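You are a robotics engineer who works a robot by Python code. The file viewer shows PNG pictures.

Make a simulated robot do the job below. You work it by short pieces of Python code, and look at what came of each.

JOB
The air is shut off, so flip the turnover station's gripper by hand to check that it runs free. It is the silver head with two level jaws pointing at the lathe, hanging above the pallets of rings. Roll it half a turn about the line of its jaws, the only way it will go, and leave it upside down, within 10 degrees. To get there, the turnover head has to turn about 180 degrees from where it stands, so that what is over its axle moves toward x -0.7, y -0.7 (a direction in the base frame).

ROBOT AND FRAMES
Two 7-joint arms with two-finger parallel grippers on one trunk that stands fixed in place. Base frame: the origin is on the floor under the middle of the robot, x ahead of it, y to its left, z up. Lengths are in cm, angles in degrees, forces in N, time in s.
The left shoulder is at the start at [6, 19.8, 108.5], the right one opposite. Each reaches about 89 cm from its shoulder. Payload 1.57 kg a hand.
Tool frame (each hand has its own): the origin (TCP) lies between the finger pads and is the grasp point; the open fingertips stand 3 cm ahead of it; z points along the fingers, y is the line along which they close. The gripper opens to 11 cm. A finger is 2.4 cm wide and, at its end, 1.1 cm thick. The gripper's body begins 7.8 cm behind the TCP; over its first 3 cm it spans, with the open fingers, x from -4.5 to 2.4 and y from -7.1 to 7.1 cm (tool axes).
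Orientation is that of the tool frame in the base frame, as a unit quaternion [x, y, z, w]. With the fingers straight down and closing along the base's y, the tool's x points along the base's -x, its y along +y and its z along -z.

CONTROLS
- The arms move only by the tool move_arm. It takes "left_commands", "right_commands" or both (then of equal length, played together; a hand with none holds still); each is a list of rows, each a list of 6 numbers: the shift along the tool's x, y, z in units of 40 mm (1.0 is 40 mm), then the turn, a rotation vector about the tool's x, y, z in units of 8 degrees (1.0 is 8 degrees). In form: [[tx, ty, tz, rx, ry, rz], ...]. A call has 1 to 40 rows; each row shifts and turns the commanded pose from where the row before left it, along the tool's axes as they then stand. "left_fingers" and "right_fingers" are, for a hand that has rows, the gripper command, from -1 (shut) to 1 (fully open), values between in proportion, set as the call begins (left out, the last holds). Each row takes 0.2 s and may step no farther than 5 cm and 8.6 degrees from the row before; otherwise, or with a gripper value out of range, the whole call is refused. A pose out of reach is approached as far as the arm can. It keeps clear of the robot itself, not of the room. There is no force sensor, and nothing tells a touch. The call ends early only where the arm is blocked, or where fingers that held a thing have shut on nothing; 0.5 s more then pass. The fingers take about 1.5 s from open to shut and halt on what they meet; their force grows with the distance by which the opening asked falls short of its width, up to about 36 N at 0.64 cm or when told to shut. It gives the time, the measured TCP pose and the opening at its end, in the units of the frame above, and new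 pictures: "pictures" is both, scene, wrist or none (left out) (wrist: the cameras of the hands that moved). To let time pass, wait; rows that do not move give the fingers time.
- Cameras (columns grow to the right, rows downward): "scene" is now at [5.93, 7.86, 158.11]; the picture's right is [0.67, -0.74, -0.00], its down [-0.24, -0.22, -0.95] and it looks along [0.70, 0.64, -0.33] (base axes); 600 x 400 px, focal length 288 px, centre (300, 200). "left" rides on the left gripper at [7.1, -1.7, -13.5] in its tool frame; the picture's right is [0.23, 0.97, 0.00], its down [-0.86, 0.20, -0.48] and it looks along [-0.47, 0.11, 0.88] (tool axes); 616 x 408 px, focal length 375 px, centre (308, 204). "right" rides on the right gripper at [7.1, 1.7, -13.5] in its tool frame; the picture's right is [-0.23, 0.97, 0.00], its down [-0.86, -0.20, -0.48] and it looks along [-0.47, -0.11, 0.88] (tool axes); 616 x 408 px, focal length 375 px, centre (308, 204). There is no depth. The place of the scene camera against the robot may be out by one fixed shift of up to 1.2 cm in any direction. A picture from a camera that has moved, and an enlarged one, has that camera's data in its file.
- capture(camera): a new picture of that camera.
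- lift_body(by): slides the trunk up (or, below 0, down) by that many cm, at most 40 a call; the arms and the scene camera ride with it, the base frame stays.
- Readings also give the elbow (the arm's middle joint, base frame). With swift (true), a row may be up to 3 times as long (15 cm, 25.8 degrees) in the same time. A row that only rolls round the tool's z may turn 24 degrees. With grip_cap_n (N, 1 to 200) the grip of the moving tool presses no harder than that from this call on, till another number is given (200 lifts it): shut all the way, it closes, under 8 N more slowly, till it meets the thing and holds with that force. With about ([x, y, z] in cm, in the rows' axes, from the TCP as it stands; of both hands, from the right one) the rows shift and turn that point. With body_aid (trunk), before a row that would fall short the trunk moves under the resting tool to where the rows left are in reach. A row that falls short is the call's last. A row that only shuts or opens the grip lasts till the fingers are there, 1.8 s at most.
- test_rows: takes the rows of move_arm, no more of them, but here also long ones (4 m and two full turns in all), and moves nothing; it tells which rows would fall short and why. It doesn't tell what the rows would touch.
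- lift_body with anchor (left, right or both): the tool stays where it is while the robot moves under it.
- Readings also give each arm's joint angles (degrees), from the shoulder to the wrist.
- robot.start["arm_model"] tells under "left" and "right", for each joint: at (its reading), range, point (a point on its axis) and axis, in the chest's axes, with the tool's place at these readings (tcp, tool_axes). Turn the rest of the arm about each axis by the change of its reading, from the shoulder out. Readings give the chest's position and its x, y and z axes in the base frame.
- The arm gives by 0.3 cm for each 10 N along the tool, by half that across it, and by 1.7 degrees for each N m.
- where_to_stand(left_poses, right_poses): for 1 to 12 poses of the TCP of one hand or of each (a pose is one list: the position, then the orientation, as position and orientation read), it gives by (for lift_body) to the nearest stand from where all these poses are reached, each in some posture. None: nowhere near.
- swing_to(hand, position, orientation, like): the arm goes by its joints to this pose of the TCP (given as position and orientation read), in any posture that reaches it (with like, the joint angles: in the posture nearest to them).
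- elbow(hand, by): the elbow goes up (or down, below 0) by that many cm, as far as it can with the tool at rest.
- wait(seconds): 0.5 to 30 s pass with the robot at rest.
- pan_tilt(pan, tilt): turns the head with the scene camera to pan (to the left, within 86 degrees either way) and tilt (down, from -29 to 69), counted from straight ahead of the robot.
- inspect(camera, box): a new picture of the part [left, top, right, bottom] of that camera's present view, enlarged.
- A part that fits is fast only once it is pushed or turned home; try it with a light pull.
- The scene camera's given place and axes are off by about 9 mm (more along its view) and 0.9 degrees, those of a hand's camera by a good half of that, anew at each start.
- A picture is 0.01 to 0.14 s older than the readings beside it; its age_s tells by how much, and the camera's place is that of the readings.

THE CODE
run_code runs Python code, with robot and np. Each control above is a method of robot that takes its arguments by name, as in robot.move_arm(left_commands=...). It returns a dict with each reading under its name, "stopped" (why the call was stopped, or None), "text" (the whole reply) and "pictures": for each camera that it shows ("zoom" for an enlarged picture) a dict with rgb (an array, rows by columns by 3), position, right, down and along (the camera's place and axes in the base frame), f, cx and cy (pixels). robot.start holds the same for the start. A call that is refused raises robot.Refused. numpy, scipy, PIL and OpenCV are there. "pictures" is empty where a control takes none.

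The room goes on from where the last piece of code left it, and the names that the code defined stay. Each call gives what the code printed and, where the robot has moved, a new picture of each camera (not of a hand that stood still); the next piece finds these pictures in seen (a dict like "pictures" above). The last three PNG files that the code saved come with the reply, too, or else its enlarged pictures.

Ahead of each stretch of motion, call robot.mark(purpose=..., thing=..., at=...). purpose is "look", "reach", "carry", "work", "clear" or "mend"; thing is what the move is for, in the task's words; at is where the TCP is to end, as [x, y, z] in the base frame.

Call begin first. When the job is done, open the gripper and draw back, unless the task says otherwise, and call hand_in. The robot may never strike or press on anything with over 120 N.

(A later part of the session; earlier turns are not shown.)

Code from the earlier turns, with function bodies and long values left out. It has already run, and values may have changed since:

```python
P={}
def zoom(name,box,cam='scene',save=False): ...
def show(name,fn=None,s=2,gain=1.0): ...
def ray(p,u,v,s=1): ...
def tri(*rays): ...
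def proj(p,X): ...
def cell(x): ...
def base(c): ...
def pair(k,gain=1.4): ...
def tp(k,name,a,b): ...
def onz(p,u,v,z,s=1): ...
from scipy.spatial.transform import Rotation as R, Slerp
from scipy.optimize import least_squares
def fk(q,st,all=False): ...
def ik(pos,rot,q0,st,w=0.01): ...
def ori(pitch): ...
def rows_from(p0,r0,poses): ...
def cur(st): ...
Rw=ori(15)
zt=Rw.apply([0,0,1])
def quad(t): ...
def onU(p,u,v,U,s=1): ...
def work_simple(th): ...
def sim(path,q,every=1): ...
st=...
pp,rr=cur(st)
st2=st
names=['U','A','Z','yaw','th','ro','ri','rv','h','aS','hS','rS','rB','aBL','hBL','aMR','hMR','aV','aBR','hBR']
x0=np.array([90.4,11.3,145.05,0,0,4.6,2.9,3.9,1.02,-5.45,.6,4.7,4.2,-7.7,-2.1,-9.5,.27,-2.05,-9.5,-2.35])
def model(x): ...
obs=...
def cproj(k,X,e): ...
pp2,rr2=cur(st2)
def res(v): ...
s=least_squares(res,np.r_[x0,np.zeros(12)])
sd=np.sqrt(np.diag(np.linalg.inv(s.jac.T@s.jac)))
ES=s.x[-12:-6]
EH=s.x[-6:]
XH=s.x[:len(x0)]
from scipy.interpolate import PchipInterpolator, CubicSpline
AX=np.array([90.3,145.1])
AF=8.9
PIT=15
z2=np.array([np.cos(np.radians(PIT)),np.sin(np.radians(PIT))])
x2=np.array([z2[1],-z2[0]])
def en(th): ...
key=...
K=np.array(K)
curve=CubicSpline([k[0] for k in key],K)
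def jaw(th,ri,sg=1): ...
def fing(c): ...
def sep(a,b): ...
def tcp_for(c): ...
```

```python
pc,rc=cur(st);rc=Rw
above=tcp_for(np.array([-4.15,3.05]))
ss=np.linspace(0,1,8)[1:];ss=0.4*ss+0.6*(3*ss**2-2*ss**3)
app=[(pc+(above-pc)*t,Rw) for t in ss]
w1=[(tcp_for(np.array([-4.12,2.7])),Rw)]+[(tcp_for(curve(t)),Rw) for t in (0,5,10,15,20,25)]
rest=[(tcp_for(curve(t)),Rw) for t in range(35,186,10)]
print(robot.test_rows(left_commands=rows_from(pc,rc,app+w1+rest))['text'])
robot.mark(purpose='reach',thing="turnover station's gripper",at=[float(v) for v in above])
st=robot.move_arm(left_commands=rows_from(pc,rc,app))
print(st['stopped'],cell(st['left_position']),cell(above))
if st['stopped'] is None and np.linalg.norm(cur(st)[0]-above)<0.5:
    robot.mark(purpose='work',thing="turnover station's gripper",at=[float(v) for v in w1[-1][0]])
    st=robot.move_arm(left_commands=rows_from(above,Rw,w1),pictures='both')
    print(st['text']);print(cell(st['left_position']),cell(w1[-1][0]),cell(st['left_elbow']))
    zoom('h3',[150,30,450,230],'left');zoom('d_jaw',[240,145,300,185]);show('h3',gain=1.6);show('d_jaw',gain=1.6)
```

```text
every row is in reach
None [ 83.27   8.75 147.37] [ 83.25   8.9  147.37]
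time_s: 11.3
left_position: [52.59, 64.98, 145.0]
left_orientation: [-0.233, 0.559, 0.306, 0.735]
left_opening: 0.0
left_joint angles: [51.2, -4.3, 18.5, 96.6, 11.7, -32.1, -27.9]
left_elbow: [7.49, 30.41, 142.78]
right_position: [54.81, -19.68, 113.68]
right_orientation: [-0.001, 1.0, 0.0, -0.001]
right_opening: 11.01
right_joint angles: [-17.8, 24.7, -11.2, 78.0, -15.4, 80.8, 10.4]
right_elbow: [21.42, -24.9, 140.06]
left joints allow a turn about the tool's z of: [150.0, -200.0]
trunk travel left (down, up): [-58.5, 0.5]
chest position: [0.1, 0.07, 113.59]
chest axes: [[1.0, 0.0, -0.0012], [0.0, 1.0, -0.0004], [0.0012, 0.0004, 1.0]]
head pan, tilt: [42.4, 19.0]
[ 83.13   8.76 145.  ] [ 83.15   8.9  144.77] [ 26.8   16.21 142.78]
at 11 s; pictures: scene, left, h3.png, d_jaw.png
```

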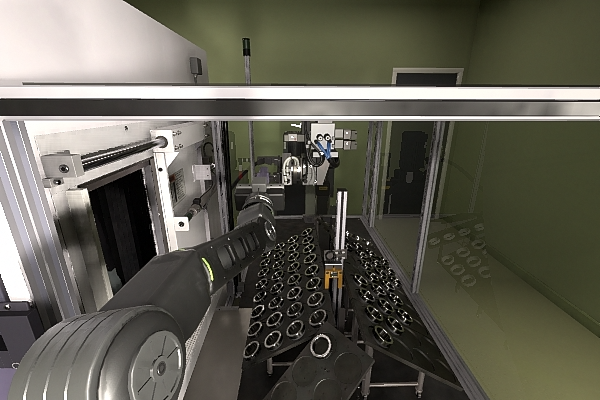

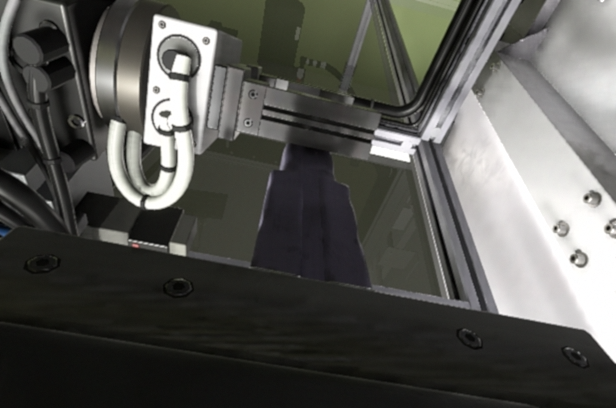

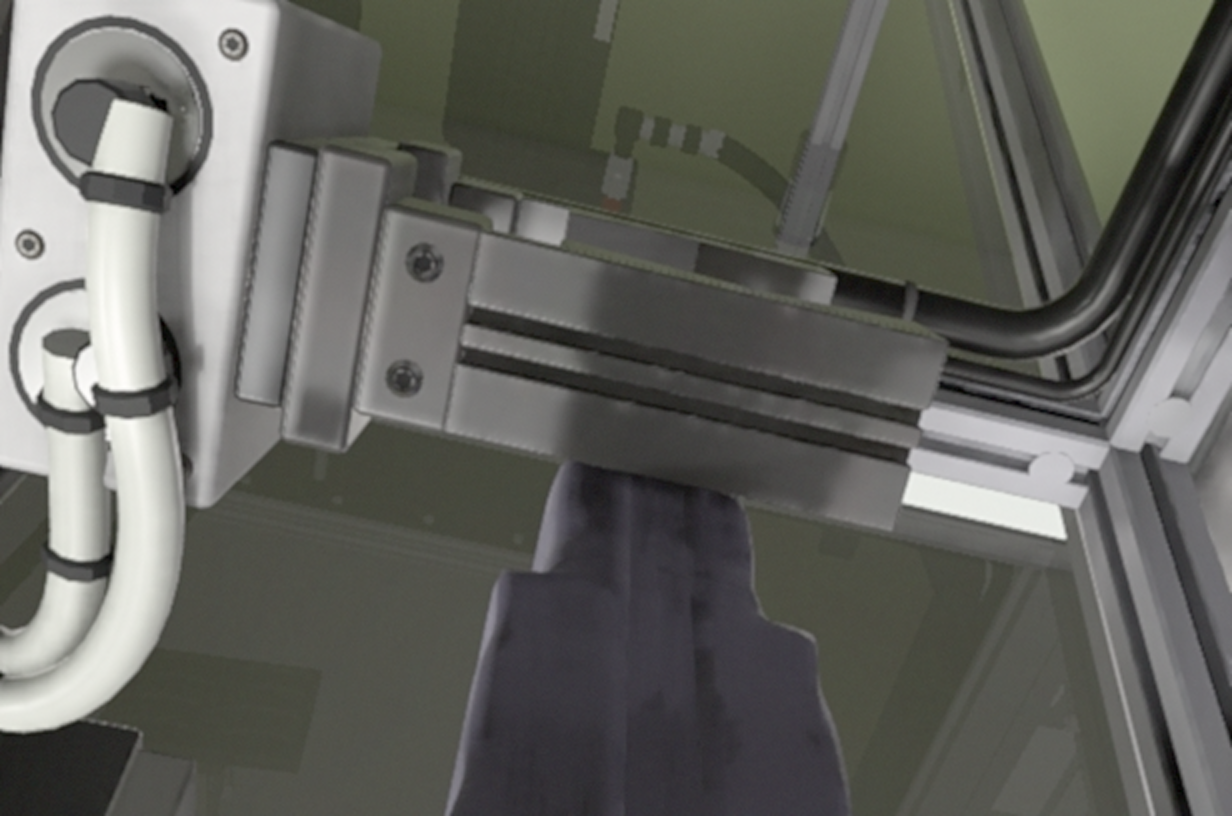

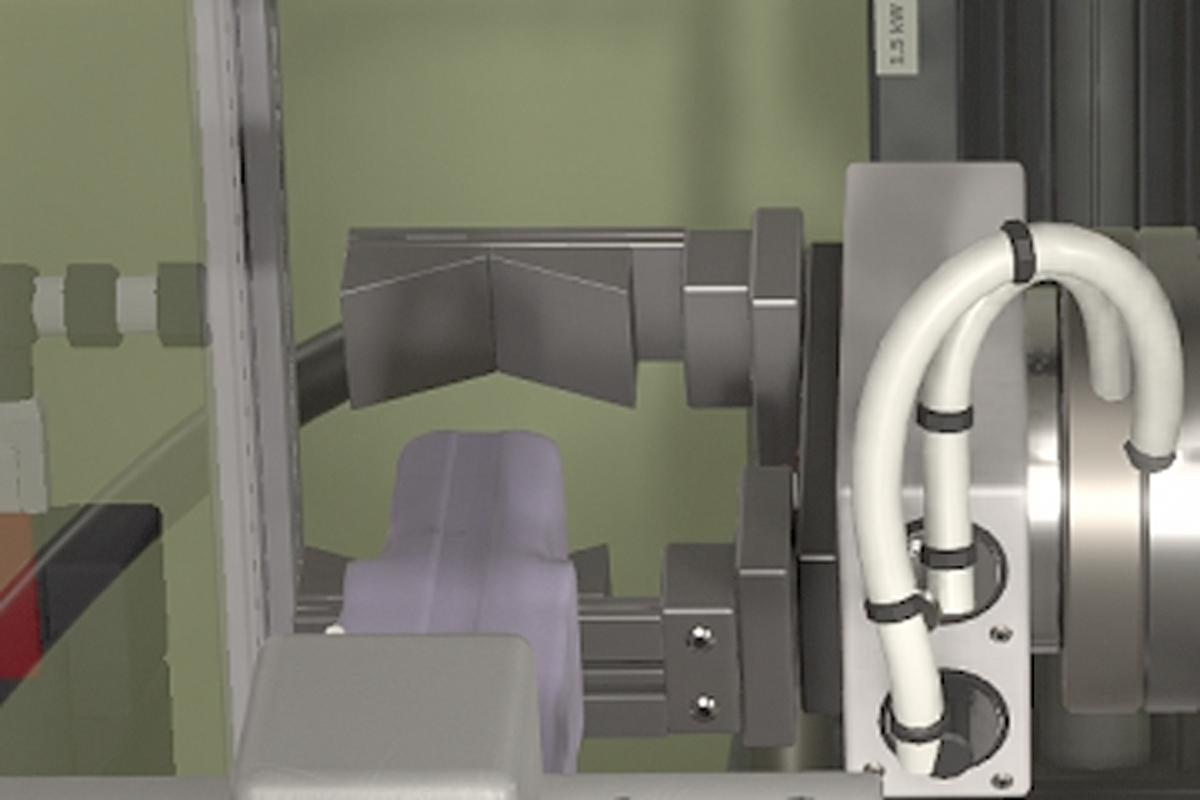

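```python
st3=st
obs['h3']={'st':(404,378),'sb':(424,262),'tb':(947,342),'tt':(893,529),'BL':(233,44),'MR':(29,244)}
obs['d_jaw']={'st':(700,636),'sb':(703,706),'MR':(1001,633),'BR':(1002,780),'fit':(342,293),'fib':(352,408),'fvt':(490,256),'fvb':(496,371),'fot':(350,229),'nit':(305,546),'tt':(297,612)}
pp3,rr3=cur(st3)
def res(v):
    x=v[:len(x0)];es=v[-12:-6];eh=v[-6:];m=model(x);xx=x.copy();xx[4]=v[len(x0)];m3=model(xx);o=[]
    for k,d in obs.items():
        mm=m3 if k in('h3','d_jaw') else m
        for n,uv in d.items(): o+=list((cproj(k,mm[n],eh if k[0]=='h' else es)-uv)/2.5)
    o+=list((cproj('c_jaw',pp2+rr2.apply([-1.15,0,3]),es)-(447,462))/8)
    o+=list((cproj('d_jaw',pp3+rr3.apply([-1.15,0,3]),es)-(481,431))/8)
    o+=list((cproj('h2_f',pp2+rr2.apply([1.15,0,3]),eh)-(619,257))/[8,20])
    o+=list(es/[.8,.8,1,.6,.6,.6])+list(eh/[.3,.3,.4,.35,.35,.35])+[x[4]/1.0]
    return np.array(o)
s=least_squares(res,np.r_[XH,22,ES,EH]);sd=np.sqrt(np.diag(np.linalg.inv(s.jac.T@s.jac)))
for n,a,b in zip(names+['th3'],s.x,sd): print(n,round(a,2),round(b,2),end='; ')
ES=s.x[-12:-6];EH=s.x[-6:];XH=s.x[:len(x0)];th3=s.x[len(x0)];print(ES,EH,np.sqrt(np.mean(s.fun**2)),s.fun[-19:])
L=cell(pp3+rr3.apply([1.2,0,3]))[[0,2]]-XH[[0,2]];e,n=en(th3);print('lower edge r,h',L@e,L@n)
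print(np.degrees((Rw.inv()*rr3).as_rotvec()))
```

```text
U 90.42 0.16; A 11.42 0.04; Z 145.19 0.07; yaw 0.1 0.19; th 0.22 0.24; ro 4.69 0.07; ri 3.08 0.05; rv 4.06 0.06; h 1.02 0.01; aS -5.44 0.02; hS 0.6 0.01; rS 4.65 0.07; rB 4.02 0.07; aBL -7.73 0.03; hBL -2.19 0.02; aMR -9.52 0.03; hMR 0.19 0.02; aV -2.06 0.01; aBR -9.54 0.04; hBR -2.4 0.03; th3 23.12 0.42; [-0.18  0.47  0.03 -0.44  0.63  0.41] [ 0.19  0.17  0.38  0.01 -0.18 -0.13] 0.526354406145892 [-0.35  0.52  0.33 -0.83  0.08  0.   -0.22  0.59  0.03 -0.73  1.05  0.68  0.62  0.56  0.94  0.03 -0.51 -0.37  0.22]
lower edge r,h 3.9624092651291702 1.094631085399717
[-0.22 -0.48  0.04]
at 11 s; pictures: none, as the robot has not moved
```

```python
last=w1[-1][0]
AX=np.array([90.4,145.15])
ss=np.linspace(0,1,23)[1:];ss=0.45*ss+0.55*(3*ss**2-2*ss**3)
w2=[(tcp_for(curve(25+(179-25)*t)),Rw) for t in ss]
robot.mark(purpose='work',thing="turnover station's gripper",at=[float(v) for v in w2[-1][0]])
st=robot.move_arm(left_commands=rows_from(last,Rw,w2),pictures='both')
print(st['text']);print(cell(st['left_position']),cell(w2[-1][0]),cell(st['left_elbow']),np.degrees((Rw.inv()*cur(st)[1]).as_rotvec()))
zoom('h4',[120,60,480,300],'left');zoom('e_jaw',[240,150,300,190]);show('h4',gain=1.6);show('e_jaw',gain=1.6)
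for th in(170,180):
    xx=XH.copy();xx[4]=th;print(th,{k:tuple(cproj('e_jaw',v,ES).round().astype(int).tolist()) for k,v in model(xx).items()})
```

```text
time_s: 15.9
left_position: [58.54, 70.89, 142.18]
left_orientation: [-0.232, 0.559, 0.305, 0.736]
left_opening: 0.0
left_joint angles: [48.5, 13.3, 17.1, 77.7, 8.4, -30.3, -30.2]
left_elbow: [13.76, 36.59, 138.67]
right_position: [54.83, -19.91, 113.93]
right_orientation: [-0.001, 1.0, 0.001, 0.0]
right_opening: 11.01
right_joint angles: [-17.8, 24.8, -11.2, 77.9, -15.4, 80.8, 10.4]
right_elbow: [21.54, -24.77, 139.91]
left joints allow a turn about the tool's z of: [300.0, -330.0]
trunk travel left (down, up): [-58.5, 0.5]
chest position: [0.02, -0.05, 113.78]
chest axes: [[1.0, 0.0001, 0.0004], [-0.0001, 1.0, 0.0009], [-0.0004, -0.0009, 1.0]]
head pan, tilt: [42.4, 19.0]
[ 91.52   8.73 142.18] [ 92.29   8.9  142.11] [ 35.6   16.14 138.67] [-0.05 -0.55 -0.02]
170 {'st': (732, 409), 'sb': (731, 329), 'tb': (369, 302), 'tt': (373, 439), 'BL': (880, 223), 'MR': (1002, 382), 'BR': (1001, 208), 'fib': (308, 318), 'fit': (312, 467), 'fob': (293, 321), 'fot': (297, 474), 'nib': (357, 305), 'nit': (361, 444), 'fvb': (452, 319), 'fvt': (455, 470), 'nvb': (503, 303), 'nvt': (506, 440)}
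180 {'st': (731, 354), 'sb': (730, 276), 'tb': (366, 249), 'tt': (372, 383), 'BL': (879, 178), 'MR': (1001, 335), 'BR': (1001, 164), 'fib': (308, 358), 'fit': (314, 504), 'fob': (294, 383), 'fot': (301, 532), 'nib': (355, 270), 'nit': (361, 406), 'fvb': (452, 373), 'fvt': (458, 520), 'nvb': (501, 257), 'nvt': (505, 392)}
at 16 s; pictures: scene, left, h4.png, e_jaw.png
```

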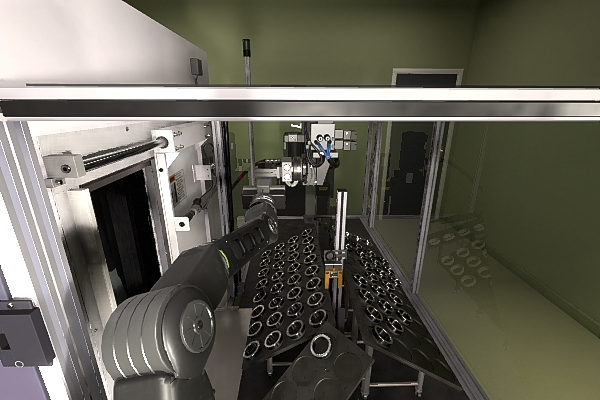

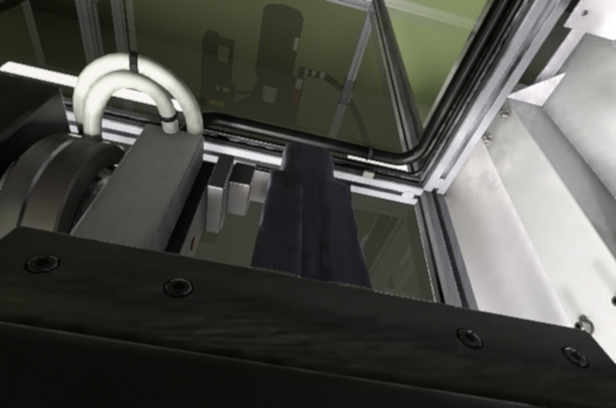

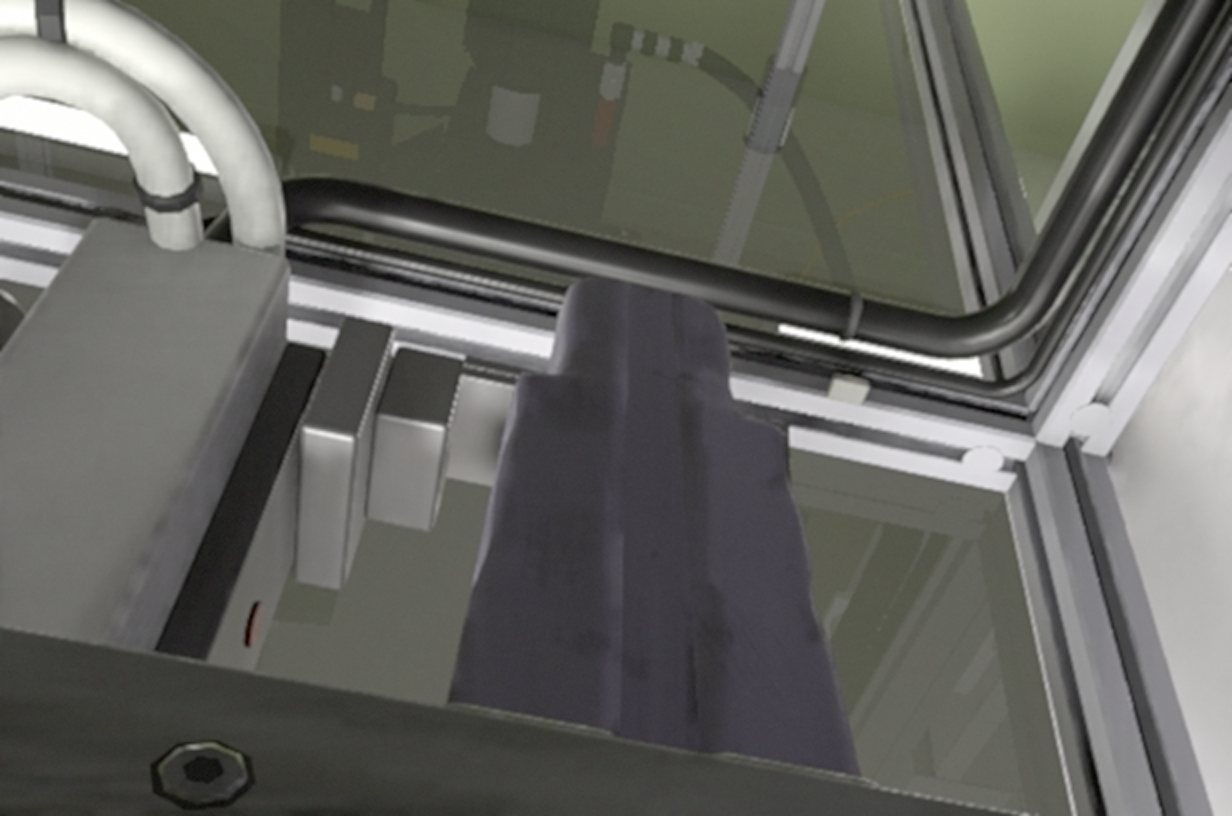

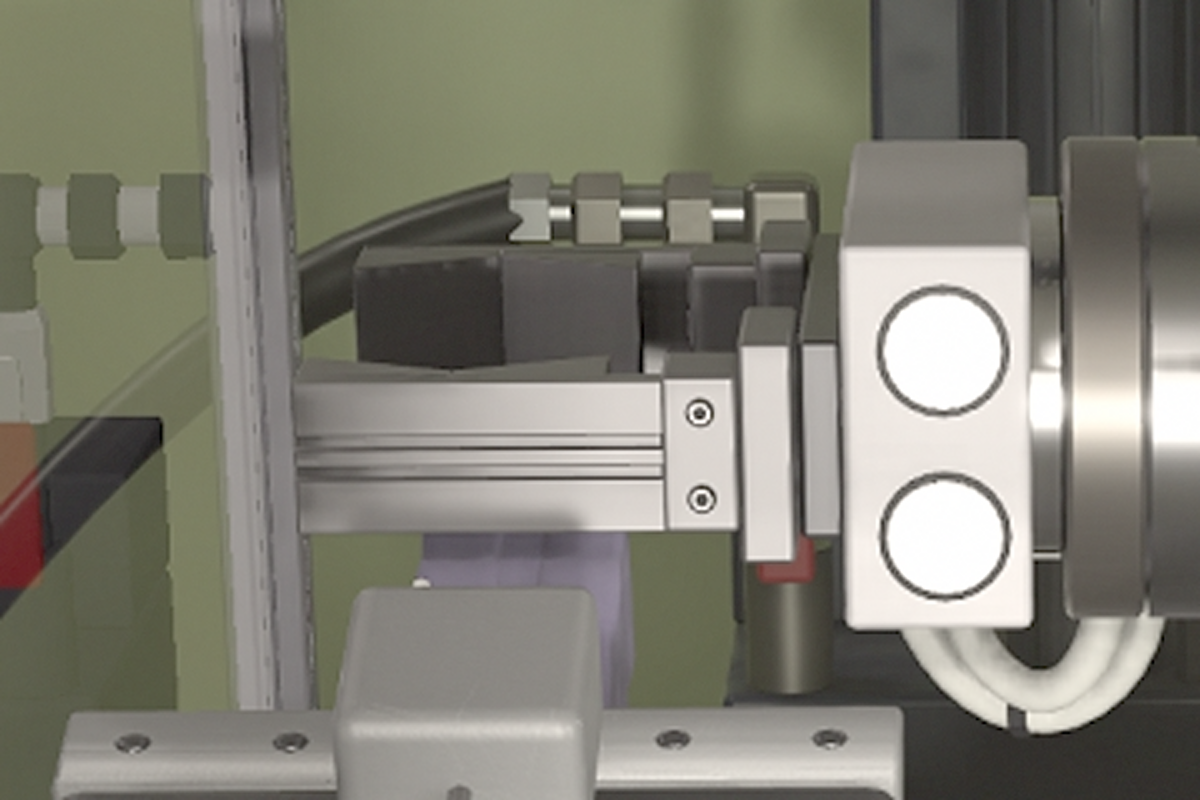

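```python
last=w2[-1][0]
off=[(-.5,0),(-1.3,-.05),(-2.5,-.5),(-4.3,-1.3),(-6.7,-2.2),(-9.6,-3.1),(-12.7,-3.8),(-15.7,-4.4),(-18.3,-4.8),(-20.1,-5.0),(-21,-5.1)]
out=[(last+base([a,0,b]),Rw) for a,b in off]
rows=rows_from(last,Rw,out)
t=robot.test_rows(left_commands=rows)['text'];print(t)
if 'every row' in t:
    robot.mark(purpose='clear',thing="turnover station's gripper",at=[float(v) for v in out[-1][0]])
    st=robot.move_arm(left_commands=rows[:7])
    print(st['stopped'],cell(st['left_position']),cell(out[6][0]))
    if st['stopped'] is None:
        st=robot.move_arm(left_commands=rows[7:],left_fingers=1,pictures='both')
    print(st['text']);print(cell(st['left_position']),cell(st['left_elbow']))
    zoom('f_jaw',[240,150,300,190]);show('f_jaw',gain=1.6)
    for th in(175,180):
        xx=XH.copy();xx[4]=th;m=model(xx);print(th,{k:cproj('f_jaw',m[k],ES).round() for k in('tb','fob','fot')})
```

```text
every row is in reach
None [ 79.64   8.82 138.27] [ 79.59   8.9  138.31]
time_s: 19.4
left_position: [44.32, 56.55, 136.97]
left_orientation: [-0.234, 0.563, 0.302, 0.733]
left_opening: 9.29
left_joint angles: [51.8, -22.5, 16.1, 129.4, 6.5, -46.1, -16.0]
left_elbow: [1.34, 23.21, 144.31]
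right_position: [54.9, -19.76, 113.81]
right_orientation: [-0.001, 1.0, 0.0, -0.001]
right_opening: 11.01
right_joint angles: [-17.8, 24.7, -11.2, 77.9, -15.4, 80.8, 10.4]
right_elbow: [21.59, -24.99, 139.91]
left joints allow a turn about the tool's z of: [230.0, -300.0]
trunk travel left (down, up): [-58.5, 0.5]
chest position: [0.14, 0.1, 113.71]
chest axes: [[1.0, 0.0, -0.0012], [0.0, 1.0, -0.0004], [0.0012, 0.0004, 1.0]]
head pan, tilt: [42.4, 19.0]
[ 71.33   8.65 136.97] [ 17.36  15.46 144.31]
175 {'tb': array([363., 266.]), 'fob': array([288., 344.]), 'fot': array([293., 495.])}
180 {'tb': array([361., 240.]), 'fob': array([288., 375.]), 'fot': array([295., 524.])}
at 20 s; pictures: scene, left, f_jaw.png
```

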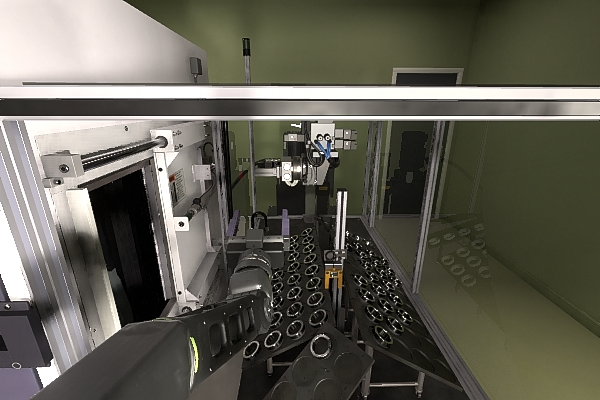

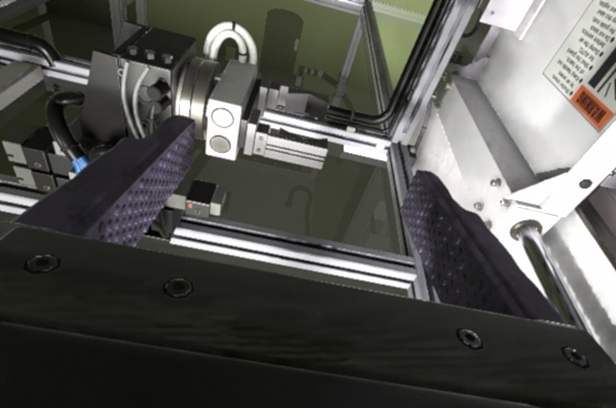

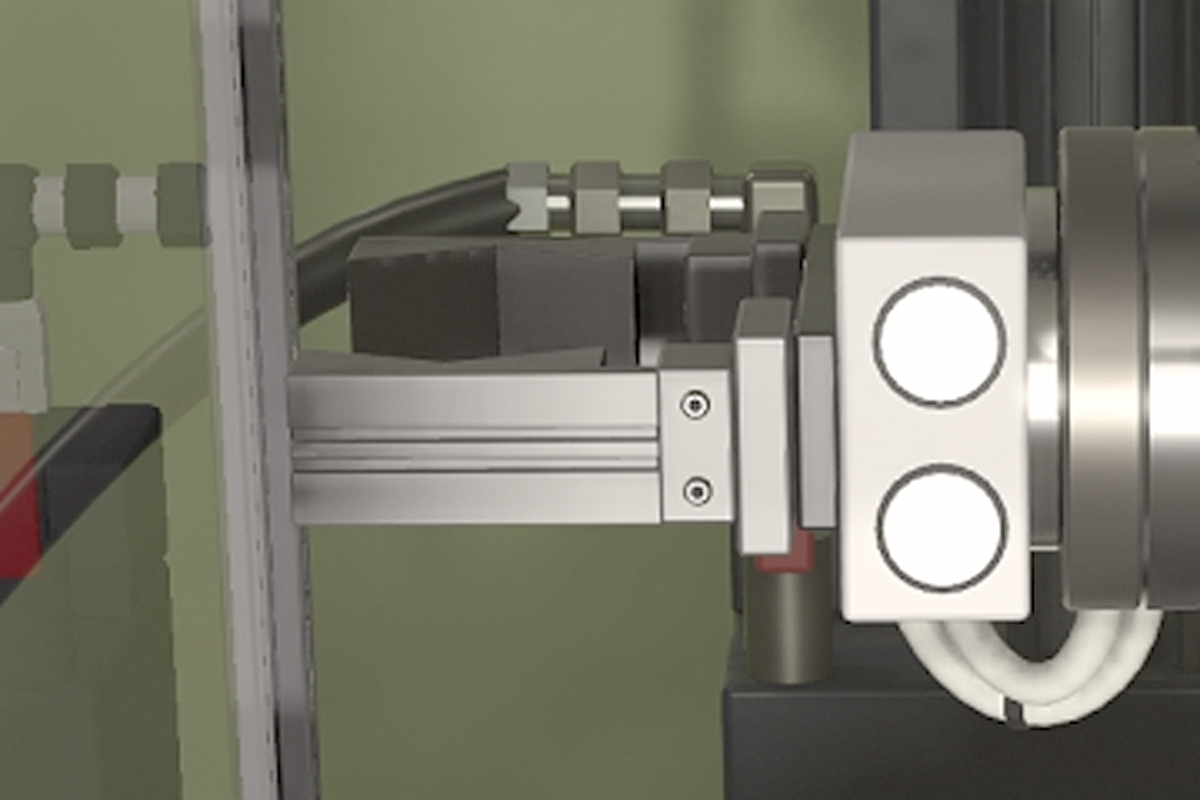

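Request:
hand_in()

```text
Handed in.
```

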